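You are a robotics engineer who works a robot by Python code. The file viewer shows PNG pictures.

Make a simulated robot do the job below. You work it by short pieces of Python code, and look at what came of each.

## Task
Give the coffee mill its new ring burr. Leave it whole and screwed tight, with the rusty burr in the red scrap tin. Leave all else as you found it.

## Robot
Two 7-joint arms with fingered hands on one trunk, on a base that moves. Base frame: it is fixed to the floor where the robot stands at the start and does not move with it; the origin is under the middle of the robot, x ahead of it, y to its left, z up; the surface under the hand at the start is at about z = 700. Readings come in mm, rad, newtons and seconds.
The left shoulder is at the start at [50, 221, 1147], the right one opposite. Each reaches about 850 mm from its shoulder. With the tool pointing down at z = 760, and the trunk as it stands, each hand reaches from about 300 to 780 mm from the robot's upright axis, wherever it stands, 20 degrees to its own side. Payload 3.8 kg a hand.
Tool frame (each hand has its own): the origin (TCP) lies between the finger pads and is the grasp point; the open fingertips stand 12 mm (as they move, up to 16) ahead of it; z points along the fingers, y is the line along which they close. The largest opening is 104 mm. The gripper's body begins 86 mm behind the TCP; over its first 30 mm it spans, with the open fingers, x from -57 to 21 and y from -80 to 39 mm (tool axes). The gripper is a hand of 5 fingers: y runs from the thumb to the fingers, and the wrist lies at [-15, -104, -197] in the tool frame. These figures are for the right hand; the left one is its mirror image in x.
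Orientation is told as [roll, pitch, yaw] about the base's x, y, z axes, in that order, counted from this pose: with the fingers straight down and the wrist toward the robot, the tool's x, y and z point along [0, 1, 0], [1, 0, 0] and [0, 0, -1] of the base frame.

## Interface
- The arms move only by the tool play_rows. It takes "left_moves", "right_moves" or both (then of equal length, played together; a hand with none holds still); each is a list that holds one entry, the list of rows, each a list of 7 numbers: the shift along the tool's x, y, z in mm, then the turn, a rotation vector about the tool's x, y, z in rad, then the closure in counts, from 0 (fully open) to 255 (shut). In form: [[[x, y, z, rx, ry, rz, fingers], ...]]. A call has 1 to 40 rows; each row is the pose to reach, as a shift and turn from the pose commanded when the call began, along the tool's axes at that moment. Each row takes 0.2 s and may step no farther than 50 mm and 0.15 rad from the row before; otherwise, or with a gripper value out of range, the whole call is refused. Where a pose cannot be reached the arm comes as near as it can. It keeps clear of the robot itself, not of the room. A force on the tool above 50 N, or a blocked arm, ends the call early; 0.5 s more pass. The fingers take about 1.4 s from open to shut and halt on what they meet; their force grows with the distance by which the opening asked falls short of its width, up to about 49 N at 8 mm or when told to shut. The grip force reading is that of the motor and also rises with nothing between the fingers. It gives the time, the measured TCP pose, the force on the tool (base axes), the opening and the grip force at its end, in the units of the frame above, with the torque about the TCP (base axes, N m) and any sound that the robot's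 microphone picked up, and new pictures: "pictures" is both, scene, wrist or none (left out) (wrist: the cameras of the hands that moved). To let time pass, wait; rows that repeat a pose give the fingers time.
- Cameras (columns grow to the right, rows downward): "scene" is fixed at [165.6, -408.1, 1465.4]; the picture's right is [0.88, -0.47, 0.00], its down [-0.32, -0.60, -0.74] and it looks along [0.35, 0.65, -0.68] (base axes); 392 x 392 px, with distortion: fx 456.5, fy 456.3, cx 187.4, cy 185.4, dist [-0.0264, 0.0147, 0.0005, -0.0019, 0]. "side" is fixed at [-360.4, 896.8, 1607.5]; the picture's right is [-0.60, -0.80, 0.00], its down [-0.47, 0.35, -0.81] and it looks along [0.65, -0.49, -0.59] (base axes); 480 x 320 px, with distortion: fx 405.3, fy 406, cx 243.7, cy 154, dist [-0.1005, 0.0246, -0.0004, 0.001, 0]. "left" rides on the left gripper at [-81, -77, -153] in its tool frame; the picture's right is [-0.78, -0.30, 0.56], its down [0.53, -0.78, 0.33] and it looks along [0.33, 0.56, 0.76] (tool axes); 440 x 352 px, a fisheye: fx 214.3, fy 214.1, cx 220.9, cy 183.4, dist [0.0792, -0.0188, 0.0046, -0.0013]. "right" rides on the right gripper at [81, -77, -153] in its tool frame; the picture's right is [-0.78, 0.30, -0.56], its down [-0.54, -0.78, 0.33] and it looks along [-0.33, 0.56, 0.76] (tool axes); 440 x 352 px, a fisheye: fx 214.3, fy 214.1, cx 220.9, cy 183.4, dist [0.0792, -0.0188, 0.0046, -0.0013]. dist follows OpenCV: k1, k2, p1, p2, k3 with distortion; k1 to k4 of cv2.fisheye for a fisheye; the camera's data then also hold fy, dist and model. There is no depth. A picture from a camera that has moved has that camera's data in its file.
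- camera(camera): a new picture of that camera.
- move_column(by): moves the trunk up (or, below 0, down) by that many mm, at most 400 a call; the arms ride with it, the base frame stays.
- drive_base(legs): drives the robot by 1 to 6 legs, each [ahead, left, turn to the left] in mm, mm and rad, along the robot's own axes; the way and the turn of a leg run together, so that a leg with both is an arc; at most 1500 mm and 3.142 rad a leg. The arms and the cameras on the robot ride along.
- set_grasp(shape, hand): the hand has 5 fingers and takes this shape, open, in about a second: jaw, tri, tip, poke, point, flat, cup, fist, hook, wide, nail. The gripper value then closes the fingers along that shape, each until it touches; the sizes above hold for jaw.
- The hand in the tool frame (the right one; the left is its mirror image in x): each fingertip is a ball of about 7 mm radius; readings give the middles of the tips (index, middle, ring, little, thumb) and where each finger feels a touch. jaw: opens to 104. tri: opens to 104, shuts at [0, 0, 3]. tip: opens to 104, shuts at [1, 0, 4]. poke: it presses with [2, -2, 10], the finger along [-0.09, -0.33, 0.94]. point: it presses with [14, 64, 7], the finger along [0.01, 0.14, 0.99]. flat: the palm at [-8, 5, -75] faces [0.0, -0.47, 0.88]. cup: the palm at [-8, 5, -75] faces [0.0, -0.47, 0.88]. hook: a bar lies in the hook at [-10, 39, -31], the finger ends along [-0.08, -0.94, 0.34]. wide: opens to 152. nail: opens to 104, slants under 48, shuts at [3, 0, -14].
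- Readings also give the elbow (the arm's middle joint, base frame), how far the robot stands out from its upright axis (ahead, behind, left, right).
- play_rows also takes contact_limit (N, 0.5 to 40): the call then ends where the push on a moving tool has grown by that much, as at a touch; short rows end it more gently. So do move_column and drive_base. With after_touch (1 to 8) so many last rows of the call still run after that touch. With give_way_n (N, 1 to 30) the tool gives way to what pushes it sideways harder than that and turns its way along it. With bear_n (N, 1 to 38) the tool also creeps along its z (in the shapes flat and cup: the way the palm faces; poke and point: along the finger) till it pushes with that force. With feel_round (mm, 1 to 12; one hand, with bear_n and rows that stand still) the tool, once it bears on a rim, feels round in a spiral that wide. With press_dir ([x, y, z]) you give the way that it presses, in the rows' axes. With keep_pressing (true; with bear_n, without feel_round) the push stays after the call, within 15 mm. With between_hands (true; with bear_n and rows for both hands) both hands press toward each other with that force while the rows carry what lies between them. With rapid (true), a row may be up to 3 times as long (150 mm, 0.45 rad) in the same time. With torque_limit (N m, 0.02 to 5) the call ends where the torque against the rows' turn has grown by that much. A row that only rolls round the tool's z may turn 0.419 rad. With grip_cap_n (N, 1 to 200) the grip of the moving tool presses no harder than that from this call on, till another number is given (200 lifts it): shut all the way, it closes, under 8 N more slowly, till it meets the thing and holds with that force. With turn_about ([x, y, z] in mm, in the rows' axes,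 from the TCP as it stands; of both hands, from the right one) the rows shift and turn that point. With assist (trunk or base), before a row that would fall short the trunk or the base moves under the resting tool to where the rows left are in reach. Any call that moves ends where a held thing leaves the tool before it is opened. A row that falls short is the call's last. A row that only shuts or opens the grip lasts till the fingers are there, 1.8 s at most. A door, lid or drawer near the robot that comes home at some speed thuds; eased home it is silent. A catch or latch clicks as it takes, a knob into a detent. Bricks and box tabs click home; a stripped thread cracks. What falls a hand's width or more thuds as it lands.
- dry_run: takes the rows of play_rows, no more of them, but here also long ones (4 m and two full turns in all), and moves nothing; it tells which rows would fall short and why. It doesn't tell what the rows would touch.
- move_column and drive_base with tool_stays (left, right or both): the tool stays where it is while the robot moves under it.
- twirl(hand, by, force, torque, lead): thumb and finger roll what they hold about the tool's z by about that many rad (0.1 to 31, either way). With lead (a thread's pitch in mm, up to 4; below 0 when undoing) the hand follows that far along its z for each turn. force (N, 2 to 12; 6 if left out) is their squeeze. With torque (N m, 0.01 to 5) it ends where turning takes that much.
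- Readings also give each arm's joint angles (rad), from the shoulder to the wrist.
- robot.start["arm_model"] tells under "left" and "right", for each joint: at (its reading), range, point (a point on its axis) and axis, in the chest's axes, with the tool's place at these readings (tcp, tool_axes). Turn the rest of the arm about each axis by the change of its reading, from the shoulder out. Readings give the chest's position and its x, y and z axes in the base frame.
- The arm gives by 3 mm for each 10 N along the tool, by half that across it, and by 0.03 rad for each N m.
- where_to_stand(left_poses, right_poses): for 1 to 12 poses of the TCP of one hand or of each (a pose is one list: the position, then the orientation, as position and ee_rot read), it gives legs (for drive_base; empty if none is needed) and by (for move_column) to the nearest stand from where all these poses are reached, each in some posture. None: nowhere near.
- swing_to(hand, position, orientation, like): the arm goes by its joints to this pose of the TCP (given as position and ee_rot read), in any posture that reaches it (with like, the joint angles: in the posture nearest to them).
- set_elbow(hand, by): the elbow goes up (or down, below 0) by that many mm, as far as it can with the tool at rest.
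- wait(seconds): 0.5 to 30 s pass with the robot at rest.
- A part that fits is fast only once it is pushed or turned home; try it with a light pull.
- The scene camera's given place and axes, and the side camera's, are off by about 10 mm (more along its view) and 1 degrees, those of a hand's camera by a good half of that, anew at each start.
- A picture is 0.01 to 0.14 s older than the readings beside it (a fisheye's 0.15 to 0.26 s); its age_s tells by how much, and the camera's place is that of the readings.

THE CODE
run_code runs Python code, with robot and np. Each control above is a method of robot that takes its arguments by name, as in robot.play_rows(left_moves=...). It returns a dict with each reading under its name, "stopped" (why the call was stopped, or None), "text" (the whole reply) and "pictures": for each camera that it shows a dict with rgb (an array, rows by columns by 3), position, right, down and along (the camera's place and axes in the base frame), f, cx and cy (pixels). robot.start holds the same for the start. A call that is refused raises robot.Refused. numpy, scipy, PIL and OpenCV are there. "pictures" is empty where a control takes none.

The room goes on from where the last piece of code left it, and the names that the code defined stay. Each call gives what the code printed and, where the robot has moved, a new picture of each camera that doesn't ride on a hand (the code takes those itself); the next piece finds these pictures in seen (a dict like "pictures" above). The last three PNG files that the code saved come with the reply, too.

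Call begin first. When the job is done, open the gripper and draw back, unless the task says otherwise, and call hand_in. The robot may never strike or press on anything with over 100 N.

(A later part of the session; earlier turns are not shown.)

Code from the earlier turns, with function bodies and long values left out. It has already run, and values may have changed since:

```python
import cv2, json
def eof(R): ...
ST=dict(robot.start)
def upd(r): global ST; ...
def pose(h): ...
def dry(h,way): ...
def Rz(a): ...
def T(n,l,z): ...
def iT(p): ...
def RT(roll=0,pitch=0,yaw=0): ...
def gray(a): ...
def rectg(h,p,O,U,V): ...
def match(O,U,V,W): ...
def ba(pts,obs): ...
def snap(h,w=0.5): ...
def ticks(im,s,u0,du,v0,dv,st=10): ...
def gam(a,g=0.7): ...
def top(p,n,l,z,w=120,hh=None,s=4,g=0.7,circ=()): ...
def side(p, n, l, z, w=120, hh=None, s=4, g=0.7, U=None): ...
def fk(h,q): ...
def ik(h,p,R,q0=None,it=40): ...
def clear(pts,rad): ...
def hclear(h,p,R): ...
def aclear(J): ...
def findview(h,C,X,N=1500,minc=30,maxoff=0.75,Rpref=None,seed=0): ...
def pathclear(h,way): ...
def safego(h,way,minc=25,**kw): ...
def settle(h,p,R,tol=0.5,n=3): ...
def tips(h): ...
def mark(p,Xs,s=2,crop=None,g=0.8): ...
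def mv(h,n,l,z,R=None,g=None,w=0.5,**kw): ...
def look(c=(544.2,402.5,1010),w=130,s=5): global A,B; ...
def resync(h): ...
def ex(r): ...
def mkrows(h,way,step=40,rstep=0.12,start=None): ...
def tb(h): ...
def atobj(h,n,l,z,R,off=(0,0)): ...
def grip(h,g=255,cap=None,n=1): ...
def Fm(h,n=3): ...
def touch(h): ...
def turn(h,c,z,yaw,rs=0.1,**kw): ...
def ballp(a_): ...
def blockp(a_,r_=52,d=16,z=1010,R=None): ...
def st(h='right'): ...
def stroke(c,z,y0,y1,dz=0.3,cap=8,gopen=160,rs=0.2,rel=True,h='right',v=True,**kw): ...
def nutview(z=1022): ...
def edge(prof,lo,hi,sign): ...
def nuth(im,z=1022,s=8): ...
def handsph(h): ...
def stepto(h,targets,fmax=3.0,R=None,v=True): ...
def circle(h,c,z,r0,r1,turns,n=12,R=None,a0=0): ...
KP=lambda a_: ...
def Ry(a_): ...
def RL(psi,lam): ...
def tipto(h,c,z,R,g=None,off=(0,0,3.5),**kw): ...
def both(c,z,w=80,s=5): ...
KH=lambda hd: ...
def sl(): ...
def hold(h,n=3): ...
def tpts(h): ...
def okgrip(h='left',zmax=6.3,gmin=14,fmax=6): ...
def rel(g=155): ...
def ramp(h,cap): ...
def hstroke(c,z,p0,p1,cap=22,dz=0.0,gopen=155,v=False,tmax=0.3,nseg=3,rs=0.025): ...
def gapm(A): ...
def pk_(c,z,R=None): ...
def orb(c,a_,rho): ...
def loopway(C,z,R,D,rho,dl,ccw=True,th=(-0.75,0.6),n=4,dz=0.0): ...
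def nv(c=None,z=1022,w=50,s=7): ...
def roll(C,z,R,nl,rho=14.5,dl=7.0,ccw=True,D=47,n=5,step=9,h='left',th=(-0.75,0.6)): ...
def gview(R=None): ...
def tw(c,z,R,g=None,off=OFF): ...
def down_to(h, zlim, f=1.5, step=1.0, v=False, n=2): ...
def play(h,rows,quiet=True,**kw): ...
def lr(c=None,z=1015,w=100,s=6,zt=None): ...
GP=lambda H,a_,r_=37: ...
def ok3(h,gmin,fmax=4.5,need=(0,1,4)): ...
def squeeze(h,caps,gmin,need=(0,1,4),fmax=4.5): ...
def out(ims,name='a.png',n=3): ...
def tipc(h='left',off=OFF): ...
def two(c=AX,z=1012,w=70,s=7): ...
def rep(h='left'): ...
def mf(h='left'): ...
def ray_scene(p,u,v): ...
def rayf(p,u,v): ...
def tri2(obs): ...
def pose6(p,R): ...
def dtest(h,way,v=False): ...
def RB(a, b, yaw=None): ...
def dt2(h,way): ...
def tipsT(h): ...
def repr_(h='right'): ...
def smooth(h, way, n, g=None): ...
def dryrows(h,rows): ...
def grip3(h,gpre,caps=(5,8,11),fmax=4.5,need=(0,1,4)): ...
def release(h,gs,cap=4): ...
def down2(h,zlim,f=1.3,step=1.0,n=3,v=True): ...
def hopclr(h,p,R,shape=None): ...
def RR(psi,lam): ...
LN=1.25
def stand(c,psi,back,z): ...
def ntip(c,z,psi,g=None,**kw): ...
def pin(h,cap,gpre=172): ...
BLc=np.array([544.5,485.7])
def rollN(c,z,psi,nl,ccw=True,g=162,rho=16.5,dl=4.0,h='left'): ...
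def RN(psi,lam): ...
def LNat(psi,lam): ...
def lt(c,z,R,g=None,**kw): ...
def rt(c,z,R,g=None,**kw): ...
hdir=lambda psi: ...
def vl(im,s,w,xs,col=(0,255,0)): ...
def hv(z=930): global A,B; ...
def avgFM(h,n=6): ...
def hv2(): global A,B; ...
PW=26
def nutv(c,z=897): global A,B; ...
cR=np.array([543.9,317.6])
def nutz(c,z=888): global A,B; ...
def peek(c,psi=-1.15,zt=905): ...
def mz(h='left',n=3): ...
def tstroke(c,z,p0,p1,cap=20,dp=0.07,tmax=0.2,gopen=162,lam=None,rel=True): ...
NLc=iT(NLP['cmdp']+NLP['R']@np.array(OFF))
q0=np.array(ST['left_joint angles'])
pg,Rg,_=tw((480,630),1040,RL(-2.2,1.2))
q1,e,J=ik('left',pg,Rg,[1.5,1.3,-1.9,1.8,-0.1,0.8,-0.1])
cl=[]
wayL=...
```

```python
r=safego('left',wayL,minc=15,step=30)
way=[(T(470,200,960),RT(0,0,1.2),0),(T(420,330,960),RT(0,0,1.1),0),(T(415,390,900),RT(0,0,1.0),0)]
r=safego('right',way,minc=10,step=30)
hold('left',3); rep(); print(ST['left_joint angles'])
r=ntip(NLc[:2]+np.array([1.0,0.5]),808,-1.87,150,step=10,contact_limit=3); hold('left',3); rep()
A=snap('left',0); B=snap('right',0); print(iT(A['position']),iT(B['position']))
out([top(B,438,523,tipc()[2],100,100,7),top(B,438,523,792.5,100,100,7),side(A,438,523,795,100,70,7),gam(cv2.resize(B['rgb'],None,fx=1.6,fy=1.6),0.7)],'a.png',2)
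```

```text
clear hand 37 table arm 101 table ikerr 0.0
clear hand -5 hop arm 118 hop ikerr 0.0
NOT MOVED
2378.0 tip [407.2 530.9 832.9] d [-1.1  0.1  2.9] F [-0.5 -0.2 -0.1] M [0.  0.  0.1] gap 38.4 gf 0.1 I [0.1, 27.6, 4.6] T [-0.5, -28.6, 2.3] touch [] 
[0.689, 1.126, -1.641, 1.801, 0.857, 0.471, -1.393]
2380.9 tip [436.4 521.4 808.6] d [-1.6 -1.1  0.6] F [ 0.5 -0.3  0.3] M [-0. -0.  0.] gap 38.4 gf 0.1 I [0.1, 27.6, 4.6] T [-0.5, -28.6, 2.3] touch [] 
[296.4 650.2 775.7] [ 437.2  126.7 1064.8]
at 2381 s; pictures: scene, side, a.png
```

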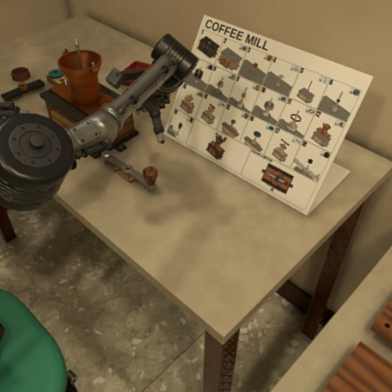

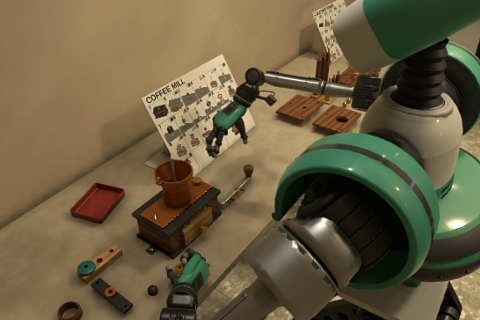

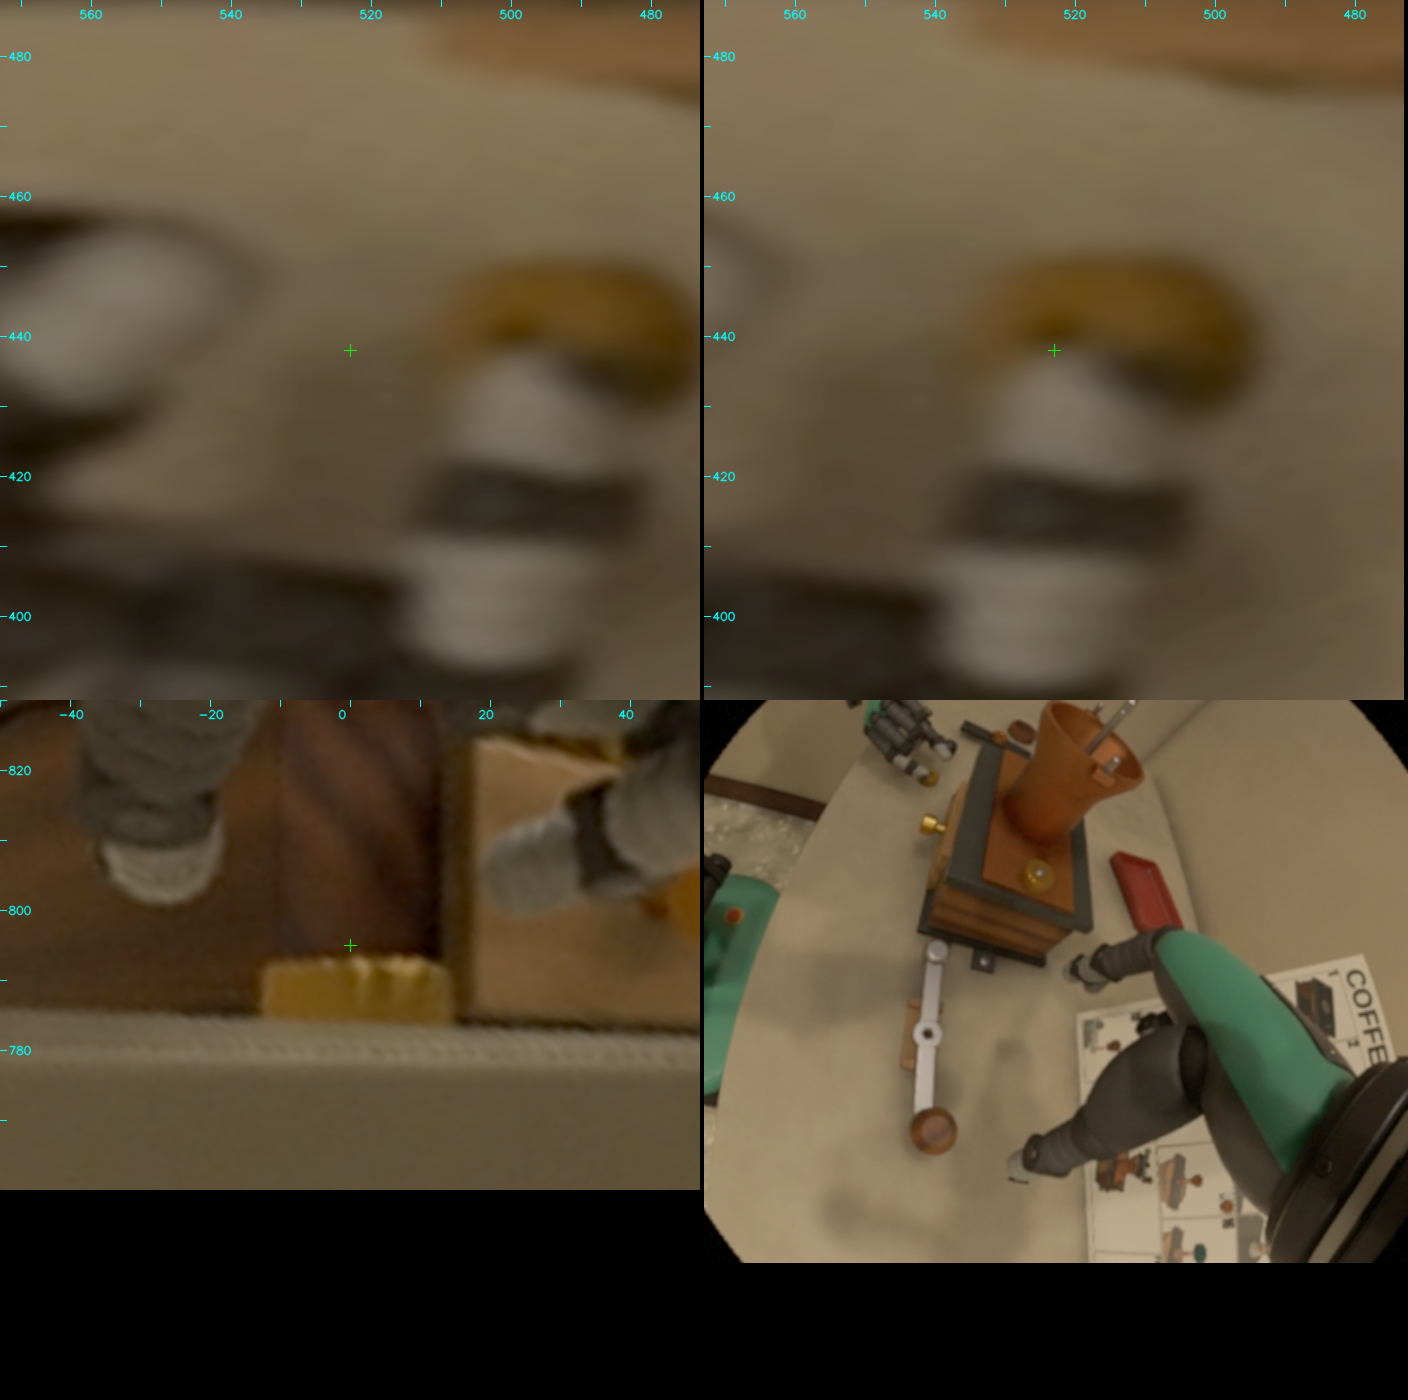

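```python
NLc2=np.array([437.8,522.3])
r=ntip(NLc2,785.6,-1.87,150,step=6,contact_limit=2.5); hold('left',3); rep()
ok=pin('left',12); print(ok); rep()
if ok:
    ntip(NLc2,792,-1.87,step=3); hold('left',2); rep()
    ntip(NLc2,822,-1.87,step=8); hold('left',3); rep()
A=snap('left',0); B=snap('right',0); t=tipc()
out([top(B,t[0],t[1],t[2]+4.6,70,70,10),side(A,t[0],t[1],t[2],70,70,10)],'a.png',2)
```

```text
2385.3 tip [436.  521.4 788.2] d [-1.8 -0.9  2.6] F [ 0.2 -0.3  0.2] M [ 0. -0.  0.] gap 38.4 gf 0.0 I [0.1, 27.6, 4.6] T [-0.5, -28.6, 2.3] touch [] 
True
2389.8 tip [436.2 521.4 788.1] d [-1.6 -0.9  2.5] F [-0.2 -0.   0.3] M [-0.  0.  0.] gap 21.3 gf 12.0 I [0.0, 18.0, 3.9] T [-1.0, -18.1, 2.3] touch [(0, [0.2, 13.6, 4.6]), (4, [-0.1, -11.9, 2.9])] 
2391.3 tip [437.  520.7 793.2] d [-0.8 -1.6  1.2] F [ 0.1 -1.5 -0.3] M [-0. -0. -0.] gap 21.2 gf 11.9 I [-1.6, 17.5, 4.3] T [-1.0, -18.1, 2.3] touch [(0, [-0.6, 13.5, 3.9]), (4, [-0.1, -12.0, 2.8])] 
2393.4 tip [438.3 521.1 822.6] d [ 0.5 -1.2  0.6] F [ 0.6 -0.5  0.2] M [-0. -0.  0.] gap 21.2 gf 12.5 I [-1.6, 17.5, 4.3] T [-1.0, -18.1, 2.3] touch [(0, [-0.8, 14.1, 3.5]), (4, [-0.4, -12.2, 3.2])]
at 2394 s; pictures: scene, side, a.png
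```

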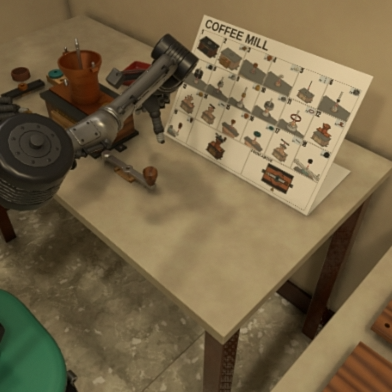

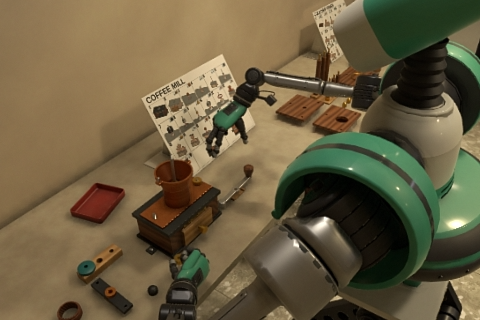

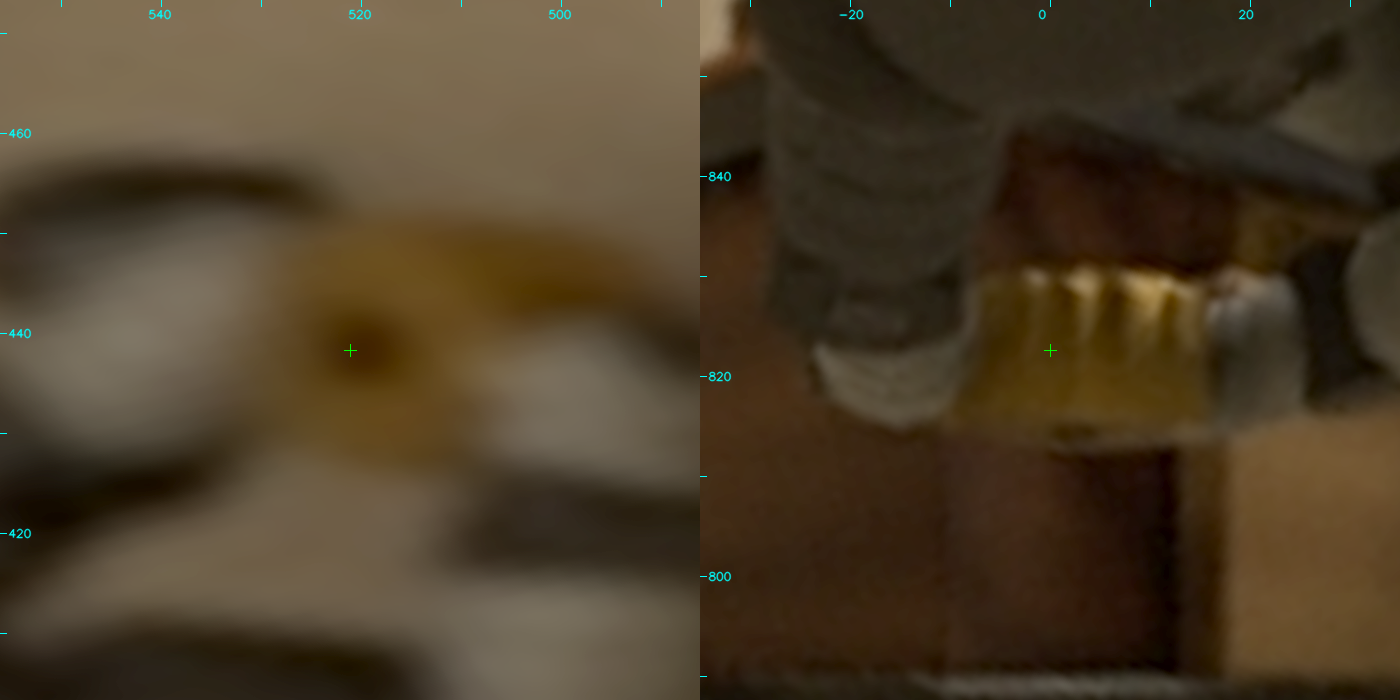

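```python
cL=np.array(BLc)+1.8*np.array([0.75,0.66])
rows=smooth('left',[tw((436,528),900,RL(-1.95,LN))[:2],tw((480,520),925,RL(-2.05,LN))[:2],tw(cL,915,RL(-2.15,LN))[:2]],18); print(dryrows('left',rows))
r=play('left',rows,contact_limit=4)
ims=[]
if not r.get('stopped'):
  for ps in (-2.45,-1.92,-2.15):
    r=ntip(cL,903,ps,rstep=0.08,contact_limit=3); hold('left',4); rep()
    A=snap('left',0); d=T(*BLc,0)-A['position']; d=iT(d); print(np.round(d[:2]/np.linalg.norm(d[:2]),2).tolist())
    ims.append(vl(side(A,*BLc,895,44,44,14),14,44,(0,)))
    if r.get('stopped'): break
  out(ims,'a.png',3)
```

```text
every row is in reach
2406.7 tip [543.4 487.4 903.9] d [-2.5  0.5  0.9] F [-0.3  0.1  0. ] M [0. 0. 0.] gap 21.9 gf 11.8 I [-0.2, 16.4, 3.1] T [-1.0, -18.1, 2.3] touch [(0, [-0.5, 12.9, 3.3]), (4, [0.3, -13.3, 3.8])] 
[0.25, -0.97]
2410.1 tip [546.1 486.7 902.9] d [ 0.2 -0.2 -0.1] F [-0.2  0.1 -0.8] M [-0.  0. -0.] gap 21.4 gf 12.2 I [0.0, 17.5, 4.1] T [-1.0, -18.1, 2.3] touch [(0, [-0.5, 13.7, 3.9]), (4, [0.1, -13.1, 2.9])] 
[0.7, -0.71]
2413.2 tip [544.2 486.5 903.9] d [-1.6 -0.4  0.9] F [ 0.7 -0.5 -0.7] M [-0.   0.   0.1] gap 21.4 gf 12.2 I [0.0, 17.5, 4.1] T [-1.0, -18.1, 2.3] touch [(0, [0.1, 13.7, 3.8]), (4, [-0.1, -13.3, 2.7])] 
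[0.53, -0.85]
at 2413 s; pictures: scene, side, a.png
```

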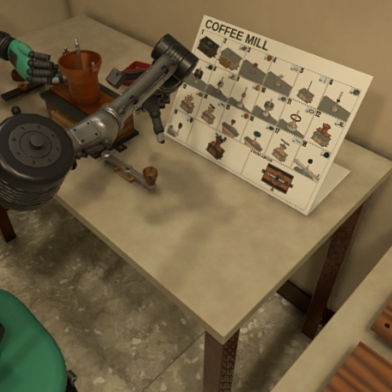

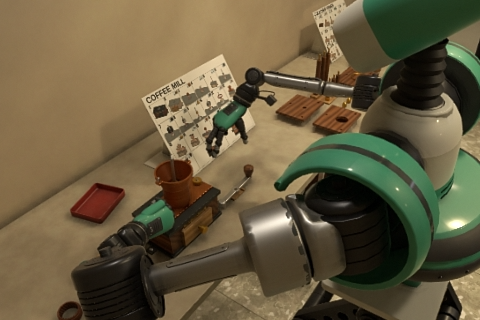

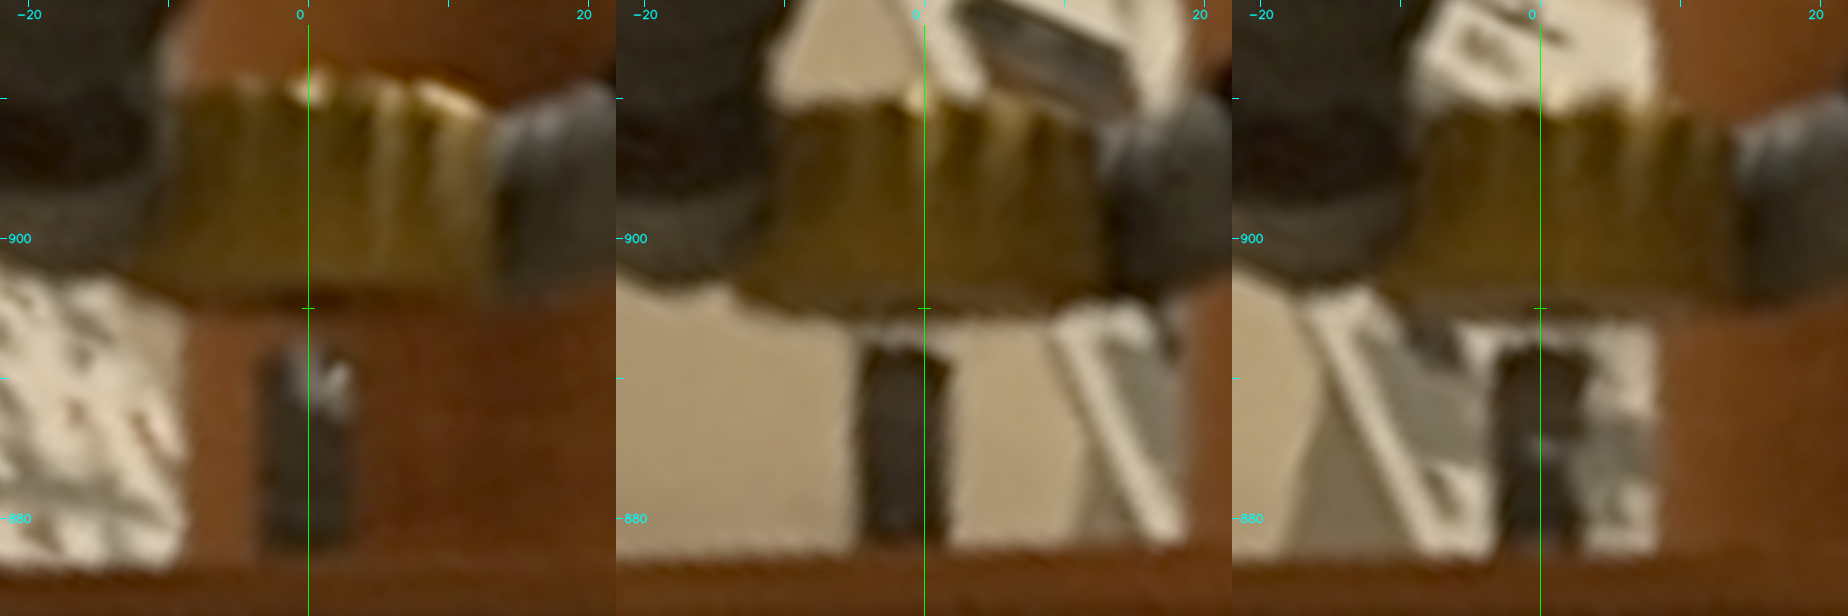

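```python
cL=cL+np.array([-0.1,1.7])
ntip(cL,902,-2.15); hold('left',3); A=snap('left',0); i0=vl(side(A,*BLc,895,44,44,14),14,44,(0,))
t=down2('left',886,f=0.9,step=1.2,n=2); rep()
A=snap('left',0); out([i0,vl(side(A,*BLc,890,44,44,14),14,44,(0,))],'a.png')
```

```text
touch: cmd z 888.4 F [-1.6 -0.4  1.1] F0 -0.09 [(893.6, -0.55), (892.0, -0.64), (890.3, -0.97), (889.9, -1.77), (889.9, 1.06)]
2427.8 tip [545.  487.9 889.1] d [-0.8 -0.7  1.5] F [-1.3  0.2  0.8] M [ 0.  0. -0.] gap 21.6 gf 11.8 I [0.4, 18.1, 3.8] T [-0.3, -17.7, 1.8] touch [(0, [-0.1, 13.5, 3.7]), (4, [-0.3, -11.7, 3.9])]
at 2428 s; pictures: scene, side, a.png
```

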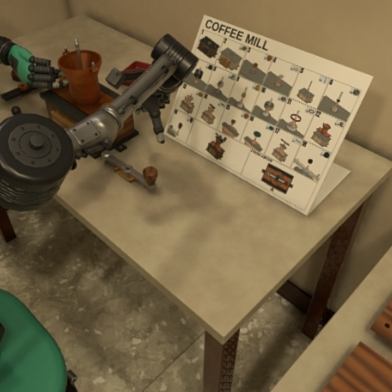

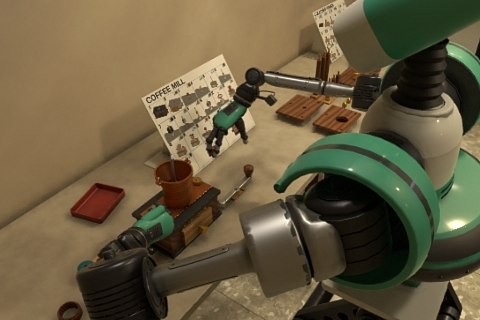

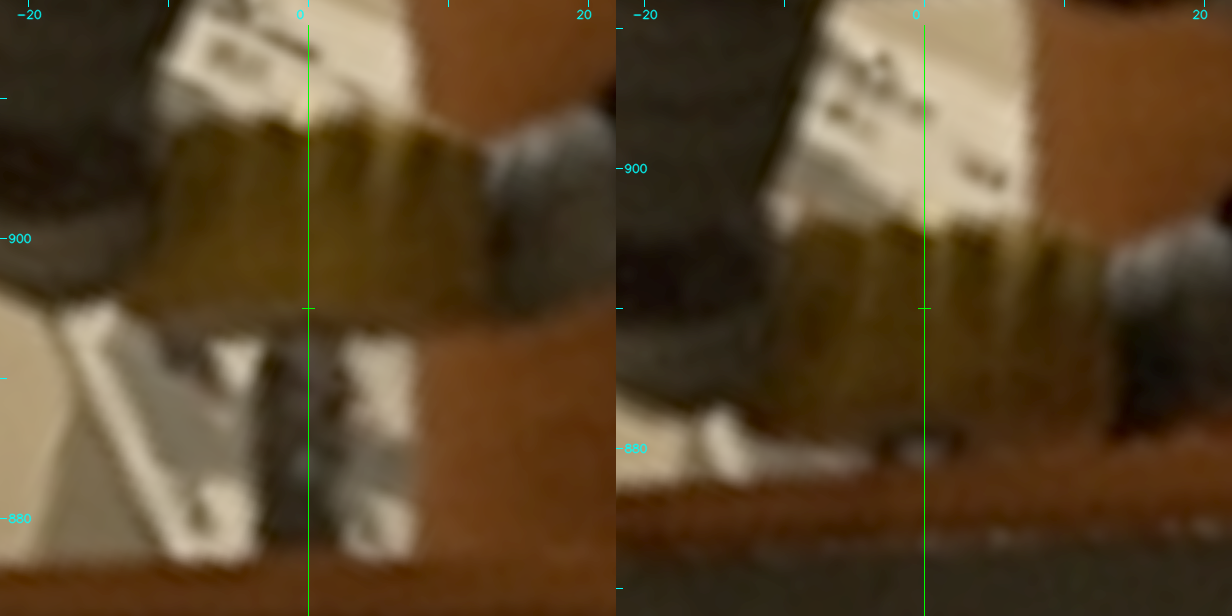

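```python
release('left',[178,162],cap=4); rep()
cL=np.array([544.8,486.8]); PSL=-2.15
i0=peek(cL,PSL)
ntip(cL,888,PSL,162,step=8); hold('left',2)
ok=rollN(cL,888,PSL,6,ccw=False); rep()
ntip(cL,888,PSL,162)
i1=peek(cL,PSL)
if ok:
    ntip(cL,886.5,PSL,162,step=8); hold('left',2)
    ok=rollN(cL,886.5,PSL,6,ccw=False); rep()
    ntip(cL,886.5,PSL,162)
i2=peek(cL,PSL)
out([i0,i1,i2],'a.png')
```

```text
2433.2 tip [546.9 488.4 888.1] d [ 1.2 -0.2  0.5] F [-0.2 -0.2 -0.4] M [ 0. -0.  0.] gap 36.8 gf 0.1 I [0.4, 25.2, 3.6] T [0.0, -25.5, 2.2] touch [] 
2457.8 tip [533.3 495.3 888.8] d [0.4 0.7 0.5] F [-0.5 -0.6 -0.7] M [ 0. -0. -0.] gap 37.3 gf 0.0 I [-0.1, 25.1, 3.7] T [0.5, -26.4, 3.1] touch [] 
2485.4 tip [532.1 494.2 888.1] d [-0.8 -0.4  1.3] F [-0.2 -0.   0.6] M [-0. -0. -0.] gap 34.4 gf 0.1 I [0.1, 24.9, 4.6] T [0.5, -26.4, 3.1] touch []
at 2488 s; pictures: scene, side, a.png
```

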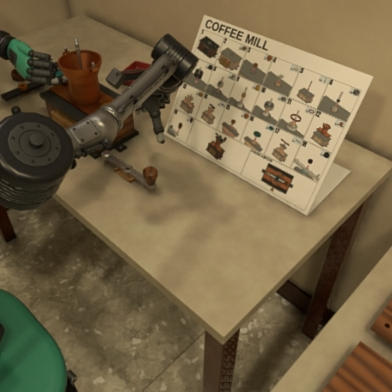

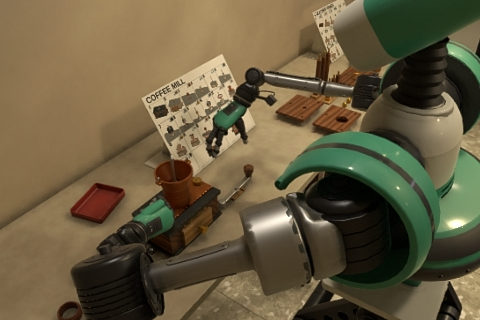

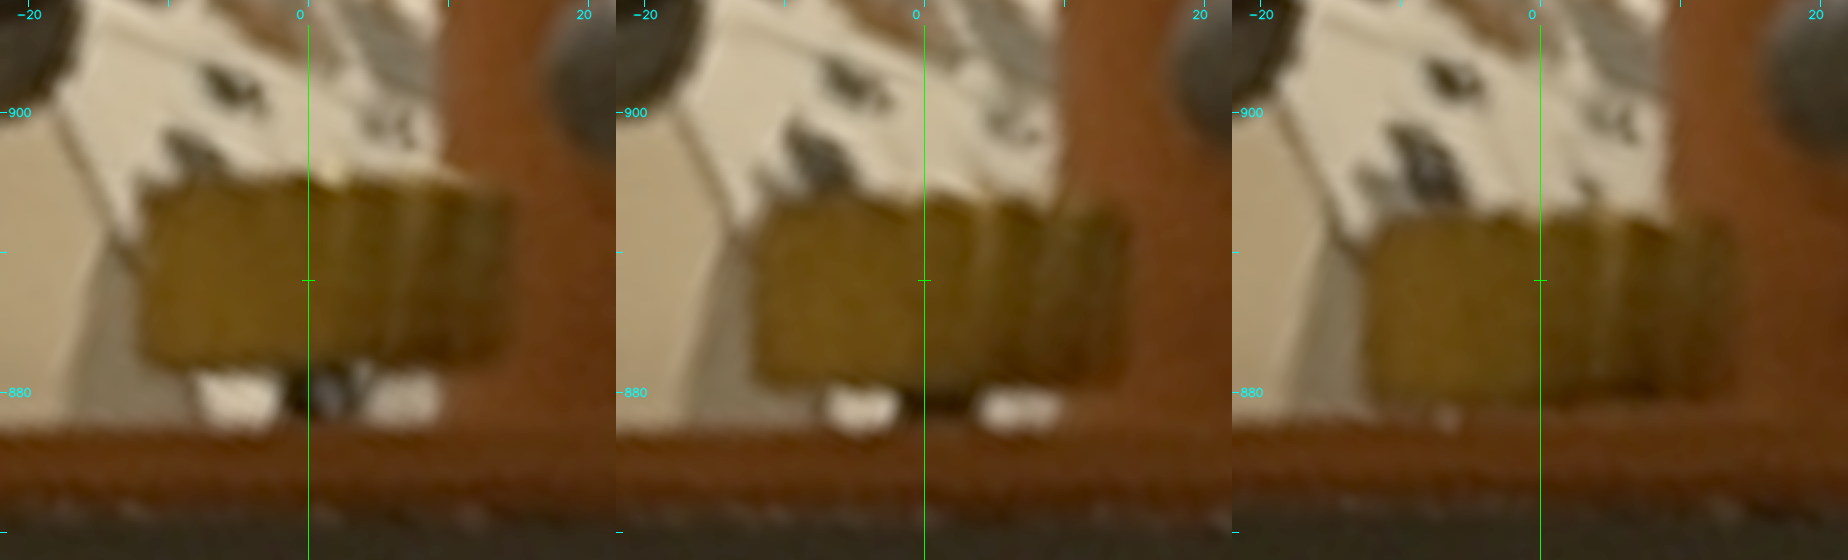

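```python
ntip(cL,886,PSL,162,step=8); hold('left',2)
ok=rollN(cL,886,PSL,7,ccw=False); rep()
ntip(cL,886,PSL,162)
i3=peek(cL,PSL)
if ok:
    ntip(cL,886,PSL,162,step=8); hold('left',2)
    ok=rollN(cL,886,PSL,4,ccw=False); rep()
    ntip(cL,886,PSL,162)
i4=peek(cL,PSL)
out([i2,i3,i4],'a.png')
```

```text
2519.0 tip [532.2 493.4 887.1] d [-0.7 -1.1  0.8] F [-0.1 -0.4  0.3] M [-0. -0.  0.] gap 35.7 gf 0.0 I [0.4, 24.9, 4.4] T [0.5, -26.4, 3.1] touch [] 
2538.7 tip [533.2 492.9 887.9] d [ 0.3 -1.7  1.6] F [ 0.5 -0.9  0.1] M [-0. -0.  0.] gap 35.1 gf 0.0 I [-0.7, 24.1, 4.1] T [0.5, -26.4, 3.1] touch []
at 2541 s; pictures: scene, side, a.png
```

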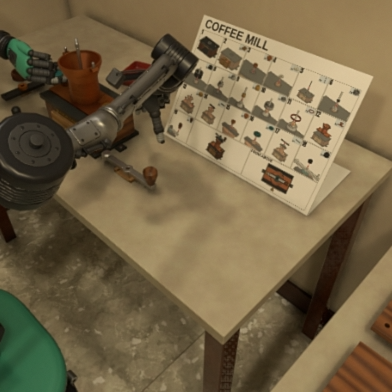

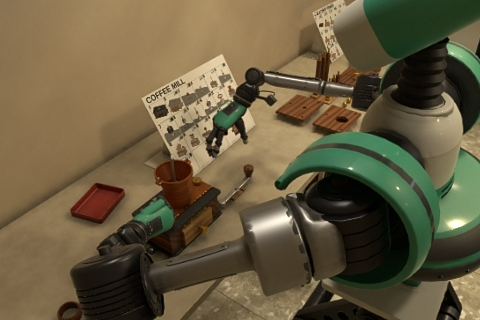

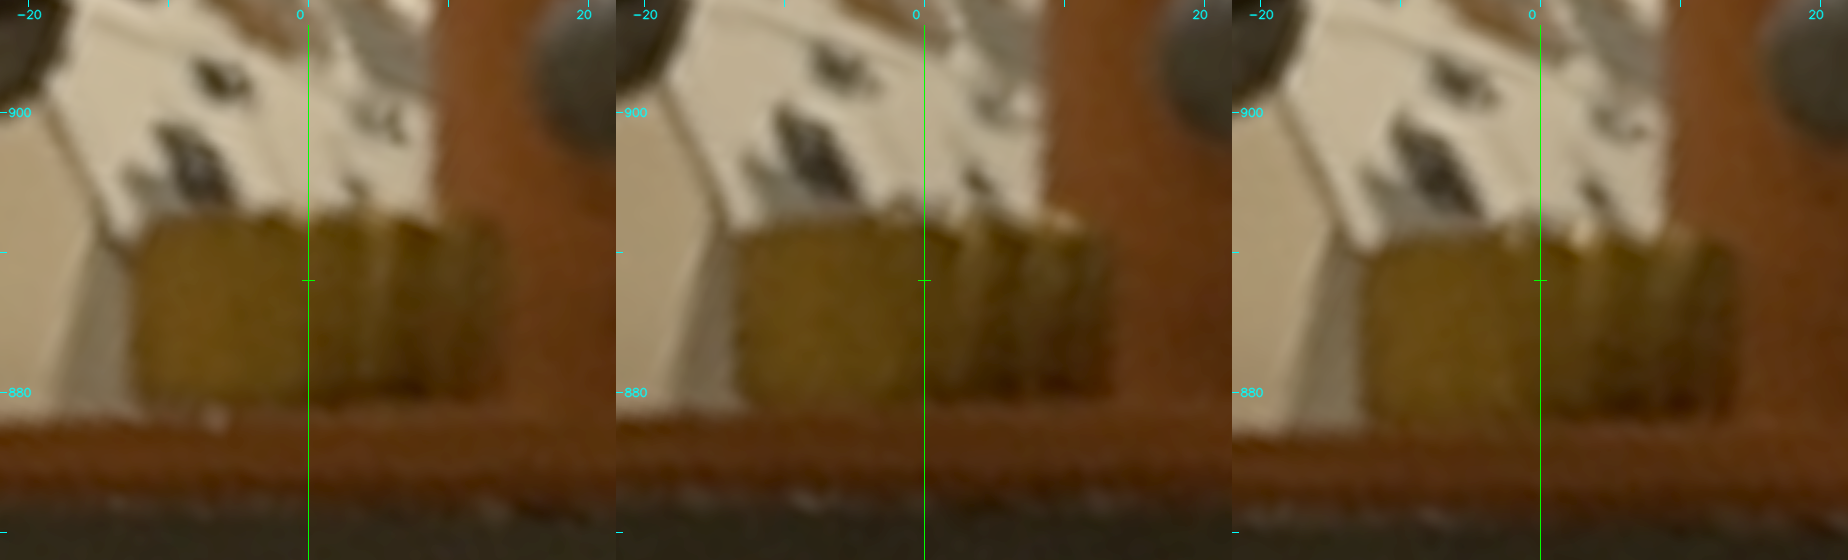

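```python
m=tstroke(cL,886.2,-1.92,-2.55,cap=20,tmax=0.22)
```

```text
start Mz -0.047 2551.1 tip [546.1 485.2 887.5] d [ 1.3 -1.6  1.3] F [ 2.9 -1.5  0.8] M [ 0. -0. -0.] gap 16.7 gf 20.7 I [-0.3, 15.2, 3.3] T [0.2, -18.8, 2.9] touch [(0, [-0.4, 11.9, 3.0]), (4, [-0.8, -14.3, 2.0])] 
-1.99 Mz 0.075 F [ 3.9 -3.2 -0.4] [-1.0, 12.0, 3.0] [-1.3, -14.8, 1.0] 
-2.06 Mz 0.075 F [ 3.3 -2.3  0.5] [-0.4, 11.8, 2.5] [-0.3, -14.1, 2.2] 
-2.13 Mz 0.075 F [ 3.1 -2.1  0.3] [-1.7, 12.3, 2.4] [-1.2, -13.5, 1.6] 
-2.2 Mz 0.105 F [ 2.7 -3.   0.4] [-1.0, 11.8, 3.1] [-1.1, -14.1, 2.2] 
-2.27 Mz 0.12 F [ 4.3 -2.   0.7] [-1.8, 11.7, 2.6] [0.1, -14.7, 1.3] 
-2.34 Mz 0.125 F [ 3.7 -2.5  1.2] [-0.8, 11.8, 1.9] [-0.2, -12.5, 2.9] 
-2.41 Mz 0.155 F [ 4.  -4.3 -0.1] [-0.8, 12.0, 1.5] [-1.3, -12.7, 1.6] 
-2.48 Mz 0.175 F [ 3.3 -3.7  0.5] [-0.7, 11.6, 2.2] [-1.0, -13.2, 2.1] 
-2.55 Mz 0.185 F [ 2.  -4.5 -0.2] [-0.1, 12.8, 2.1] [-1.0, -12.6, 1.4]
at 2569 s; pictures: scene, side
```

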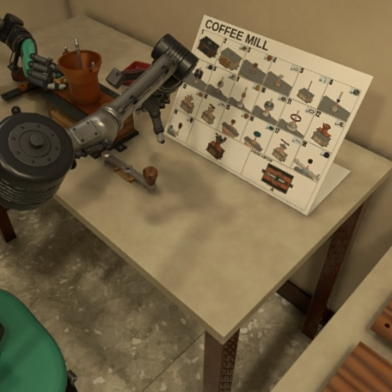

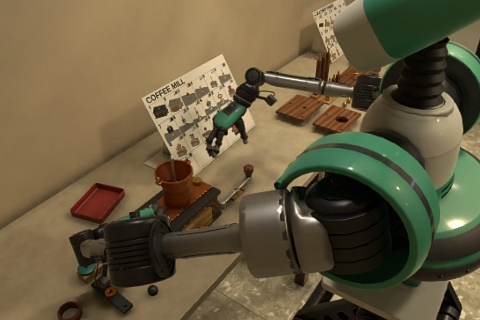

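```python
cL=cL+np.array([-0.2,1.4])
m=tstroke(cL,886.2,-1.92,-2.55,cap=24,tmax=0.255)
```

```text
start Mz -0.023 2579.9 tip [544.3 488.5 885.9] d [-0.3  0.3 -0.3] F [2.4 1.8 0.5] M [-0.  0. -0.] gap 19.6 gf 23.8 I [-0.5, 17.1, 4.0] T [-0.3, -17.2, 1.9] touch [(0, [-0.5, 13.9, 3.9]), (4, [-0.3, -12.8, 2.1])] 
-1.99 Mz 0.04 F [ 2.9 -0.2 -0.4] [-1.6, 13.7, 3.7] [0.4, -12.2, 2.1] 
-2.06 Mz 0.095 F [2.  0.9 1.5] [-1.1, 14.0, 4.6] [-0.7, -11.7, 3.9] 
-2.13 Mz 0.065 F [1.3 1.8 1.8] [-0.5, 14.2, 3.1] [-1.5, -12.0, 2.4] 
-2.2 Mz 0.19 F [1.5 2.3 3. ] [-1.0, 13.7, 2.7] [-0.9, -12.1, 2.7] 
-2.27 Mz 0.26 F [0.3 3.4 2.3] [-0.4, 15.4, 3.1] [-1.6, -12.3, 3.3]
at 2592 s; pictures: scene, side
```

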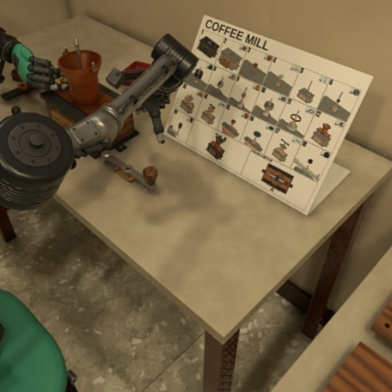

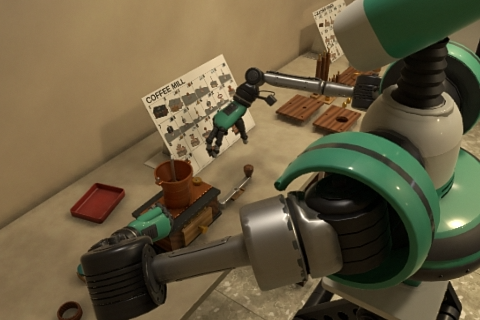

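```python
def tstroke2(c,z,p0,p1,cap=28,dp=0.05,tmax=0.3,gopen=162,lam=None,p_fast=0.18):
    lam=lam or LN; h='left'; sg=np.sign(p1-p0)
    lt(c,z,RL(p0,lam),gopen,rstep=0.08); hold(h,2)
    if not pin(h,cap): 
        release(h,[178,gopen],cap=4); return None
    m0=mz(); print('start Mz',round(m0,3),end=' '); rep()
    pss=np.arange(p0+sg*p_fast,p1+sg*1e-6,sg*dp); m=m0; mm=0
    for ps in pss:
        lt(c,z,RL(ps,lam),rstep=0.035); m=mz(n=3); t=tpts(h); mm=max(mm,abs(m))
        R=pose(h)[1]; pm=np.arctan2(*iT(R[:,1])[[1,0]])
        print(round(ps,2),round(pm,3),'Mz',round(m,3),'F',np.round(iT(ST['left_ft_force']),1),t[0],t[4],ST.get('stopped') or '')
        if abs(m)>tmax or t[0] is None or t[4] is None or ST.get('stopped') or t[0][1]-t[4][1]<PW-6 or abs(m)<mm-0.09: break
    release(h,[178,gopen],cap=4)
    return mm
m=tstroke2(cL+np.array([0.2,-0.5]),886.2,-1.92,-2.56,cap=28,tmax=0.32)
```

```text
start Mz 0.053 2602.6 tip [546.4 487.6 886.2] d [ 1.6 -0.2  0. ] F [ 3.7 -0.2 -0.2] M [0.  0.  0.1] gap 18.0 gf 28.0 I [-0.3, 15.5, 3.6] T [-0.1, -16.6, 3.2] touch [(0, [0.2, 13.3, 2.9]), (4, [-0.4, -13.0, 1.9])] 
-2.1 -2.096 Mz 0.17 F [1.4 1.1 1.1] [0.4, 12.4, 3.8] [-0.4, -13.2, 3.5] 
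-2.15 -2.144 Mz 0.193 F [ 1.4  2.3 -0.9] [-0.5, 12.9, 4.1] [0.4, -12.8, 2.4] 
-2.2 -2.193 Mz 0.197 F [0.4 1.5 0.1] [-0.2, 14.2, 4.2] [0.0, -12.2, 2.9] 
-2.25 -2.244 Mz 0.2 F [1.9 3.1 0. ] [-0.4, 14.6, 3.5] [0.3, -13.0, 3.1] 
-2.3 -2.294 Mz 0.247 F [1.6 3.  0.7] [0.5, 14.3, 4.0] [0.6, -13.1, 2.8] 
-2.35 -2.341 Mz 0.23 F [1.6 2.7 0.2] [-0.5, 13.8, 3.4] [0.0, -12.8, 3.0] 
-2.4 -2.39 Mz 0.29 F [ 1.6  3.4 -0.1] [-0.4, 13.9, 3.9] [1.6, -13.0, 2.9] 
-2.45 -2.442 Mz 0.297 F [ 2.3  1.8 -0.8] [-0.3, 14.4, 3.0] [1.8, -11.7, 2.8] 
-2.5 -2.491 Mz 0.293 F [2.7 1.6 0.2] [-0.3, 14.4, 3.6] [1.5, -13.0, 3.6] 
-2.55 -2.536 Mz 0.323 F [2.2 1.3 0.4] [-0.9, 14.5, 3.6] [1.3, -14.2, 3.1]
at 2625 s; pictures: scene, side
```

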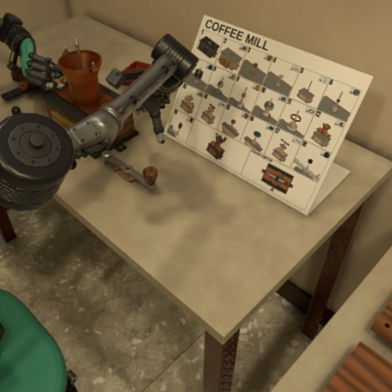

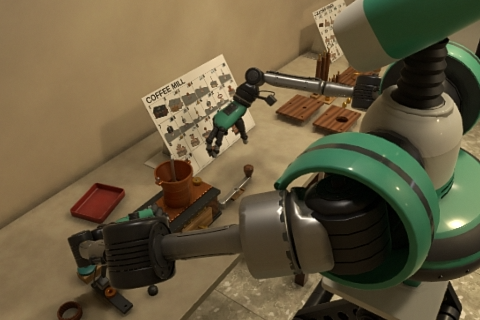

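```python
i4=peek(cL,-2.4); out([i4],'a.png')
r=safego('left',[tw((530,520),930,RL(-2.3,LN),150),tw((480,630),1040,RL(-2.2,1.2),150)],minc=-25,step=25); hold('left',2)
q0=np.array(ST['left_joint angles']); print(q0.round(2).tolist())
pg,Rg,_=tw((480,630),1040,RL(-1.3,LN))
q1,e,J=ik('left',pg,Rg,[1.16,1.52,-1.64,2.34,-0.55,-0.48,0.49]); print(np.round(q1,2).tolist(),e)
cl=[]
for s in np.linspace(0,1,9):
    o=fk('left',q0+(np.array(q1)-q0)*s); cl.append(hclear('left',o[0],o[1])[0])
print(np.round(cl))
if min(cl)>50 and r is not None:
    r=upd(robot.swing_to(hand='left',position=list(map(float,pg)),orientation=list(map(float,eof(Rg))),like=list(map(float,q1)))); resync('left'); print(r['stopped'],ST['left_joint angles']); rep()
    wayL=[tw((455,560),1030,RL(-1.35,LN),150),tw((425,500),1010,RL(-1.35,LN),150),tw((405,430),990,RL(-1.3,LN),150),tw((430,300),950,RL(-1.1,LN),150),tw((510,305),925,RL(-1.0,LN),162)]
    pathclear('left',wayL); dry('left',wayL)
```

```text
clear hand -9 hop arm 133 bridgep ikerr 0.0
[1.75, 1.38, -2.13, 1.73, -0.09, 0.91, -0.08]
[1.16, 1.5, -1.65, 2.34, -0.51, -0.5, 0.46] 0.001165581090470403
[131. 111.  97.  89.  86.  87.  88.  92. 104.]
None [1.117, 1.504, -1.607, 2.342, -0.51, -0.496, 0.452]
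2635.0 tip [ 479.9  630.4 1039.8] d [0. 0. 0.] F [0.3 0.5 0.3] M [-0. -0. -0.] gap 43.6 gf 0.0 I [-0.3, 27.3, 5.2] T [-0.2, -29.1, 3.5] touch [] 
clear hand 7 hop arm 146 hop ikerr 0.002
every row is in reach
left fingertips at the last pose, as now bent (base frame): [[416.0, 429.0, 925.0], [362.0, 414.0, 950.0], [358.0, 414.0, 968.0], [355.0, 412.0, 980.0], [371.0, 465.0, 925.0]]
at 2635 s; pictures: scene, side, a.png
```

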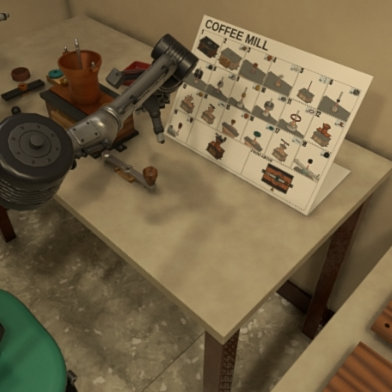

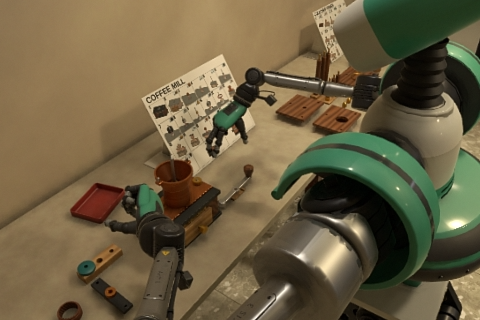

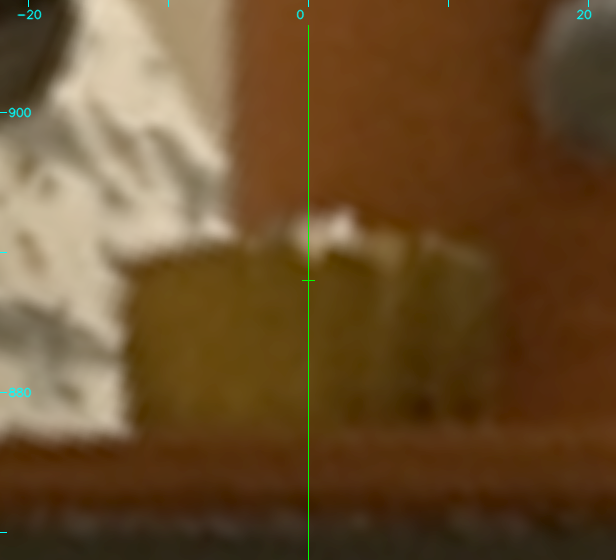

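```python
r=safego('left',wayL,minc=0,step=25)
if r is not None:
    ntip(cR,905,-0.9,162,step=10,contact_limit=3); hold('left',2)
    m=tstroke2(cR+np.array([-1.1,0.3]),885.0,-0.85,-1.46,cap=27,tmax=0.3)
    i4=peek(cR); out([i4],'a.png')
```

```text
clear hand 7 hop arm 146 hop ikerr 0.002
start Mz 0.047 2653.5 tip [544.9 318.5 886. ] d [2.1 0.6 1. ] F [0.3 1.  0.7] M [0. 0. 0.] gap 19.3 gf 26.8 I [0.0, 17.4, 4.2] T [0.4, -16.4, 3.7] touch [(0, [-0.7, 14.8, 3.0]), (4, [-0.2, -12.3, 2.2])] 
-1.03 -1.028 Mz 0.053 F [-4.7  1.2  0.6] [-1.1, 14.4, 4.8] [-0.2, -12.7, 3.9] 
-1.08 -1.081 Mz 0.107 F [-5.  -0.3  0.3] [0.0, 13.2, 3.2] [0.3, -12.2, 3.8] 
-1.13 -1.128 Mz 0.173 F [-7.6  1.   0.6] [-1.2, 12.7, 3.6] [-1.4, -11.9, 4.3] 
-1.18 -1.174 Mz 0.247 F [-7.6  2.2  2.3] [-0.9, 12.9, 4.7] [-0.8, -13.1, 5.3] 
-1.23 -1.235 Mz 0.063 F [-11.4   0.3   1.6] [0.1, 11.1, 5.6] [-1.2, -13.4, 4.5]
at 2671 s; pictures: scene, side, a.png
```

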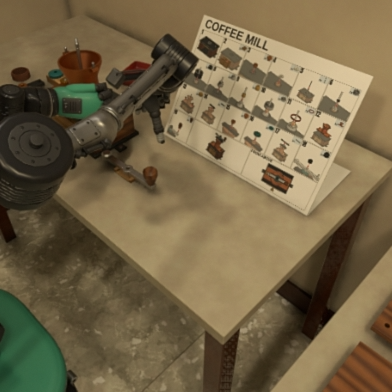

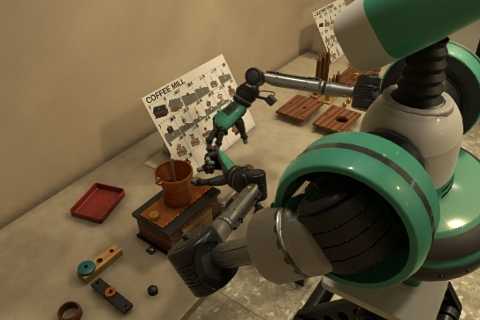

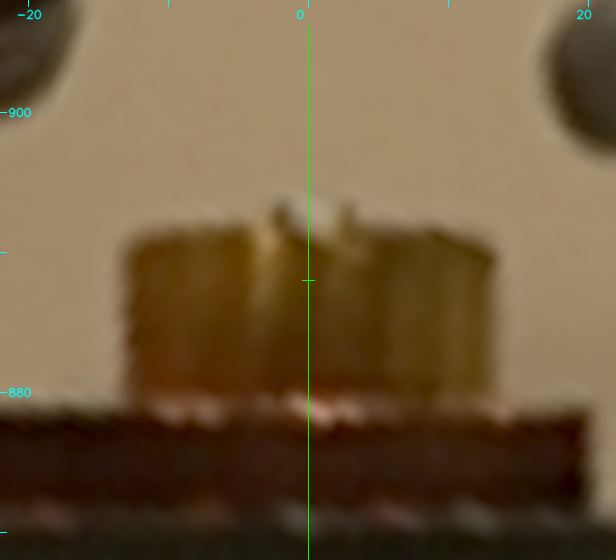

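```python
def tstroke3(c,z,p0,p1,cap=28,dp=0.06,tmax=0.3,gopen=162,lam=None,k=0.2,gs=(178,),gpre=172,sgn=None):
    lam=lam or LN; h='left'; sg=np.sign(p1-p0); c=np.array(c,float)
    lt(c,z,RL(p0,lam),gopen,rstep=0.08); hold(h,2)
    if not pin(h,cap,gpre): 
        release(h,list(gs)+[gopen],cap=4); return None
    m0=mz(); print('start Mz',round(m0,3),end=' '); rep()
    pss=np.arange(p0+sg*dp,p1+sg*1e-6,sg*dp); m=m0; mm=0; F=iT(ST['left_ft_force'])
    for ps in pss:
        c+=np.clip(k*F[:2],-0.8,0.8)
        lt(c,z,RL(ps,lam),rstep=0.035); hold(h,3); F=mf(h); m=0.5*(ST['left_moment'][2]+mz(n=1)); t=tpts(h); mm=max(mm,abs(m))
        print(round(ps,2),np.round(c,1),'Mz',round(m,3),'F',np.round(F,1),t[0],t[4],'RF',np.round(iT(ST['right_ft_force']),1),ST.get('stopped') or '')
        if abs(m)>tmax or t[0] is None or t[4] is None or ST.get('stopped') or t[0][1]-t[4][1]<PW-6 or abs(m)<mm-0.1: break
    release(h,list(gs)+[gopen],cap=4)
    return mm
m=tstroke3(cR+np.array([-0.2,0.3]),885.0,-0.85,-1.46,cap=27,tmax=0.3)
i4=peek(cR); out([i4],'a.png')
```

```text
start Mz 0.07 2681.5 tip [543.9 317.  885.7] d [ 0.2 -0.9  0.7] F [0.  0.4 0.6] M [0. 0. 0.] gap 18.8 gf 27.0 I [-0.3, 15.6, 4.5] T [0.0, -18.5, 3.4] touch [(0, [0.1, 12.6, 2.2]), (4, [-0.2, -13.4, 3.2])] 
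-0.91 [543.7 318. ] Mz 0.185 F [-2.  -0.6  0.8] [-0.6, 12.9, 3.3] [0.3, -12.6, 2.7] RF [ 0.1  0.7 -0.1] 
-0.97 [543.3 317.9] Mz 0.015 F [-4.4 -2.7  0.8] [0.1, 12.4, 4.8] [-0.7, -13.4, 3.6] RF [-0.2  0.2 -0.1]
at 2692 s; pictures: scene, side, a.png
```

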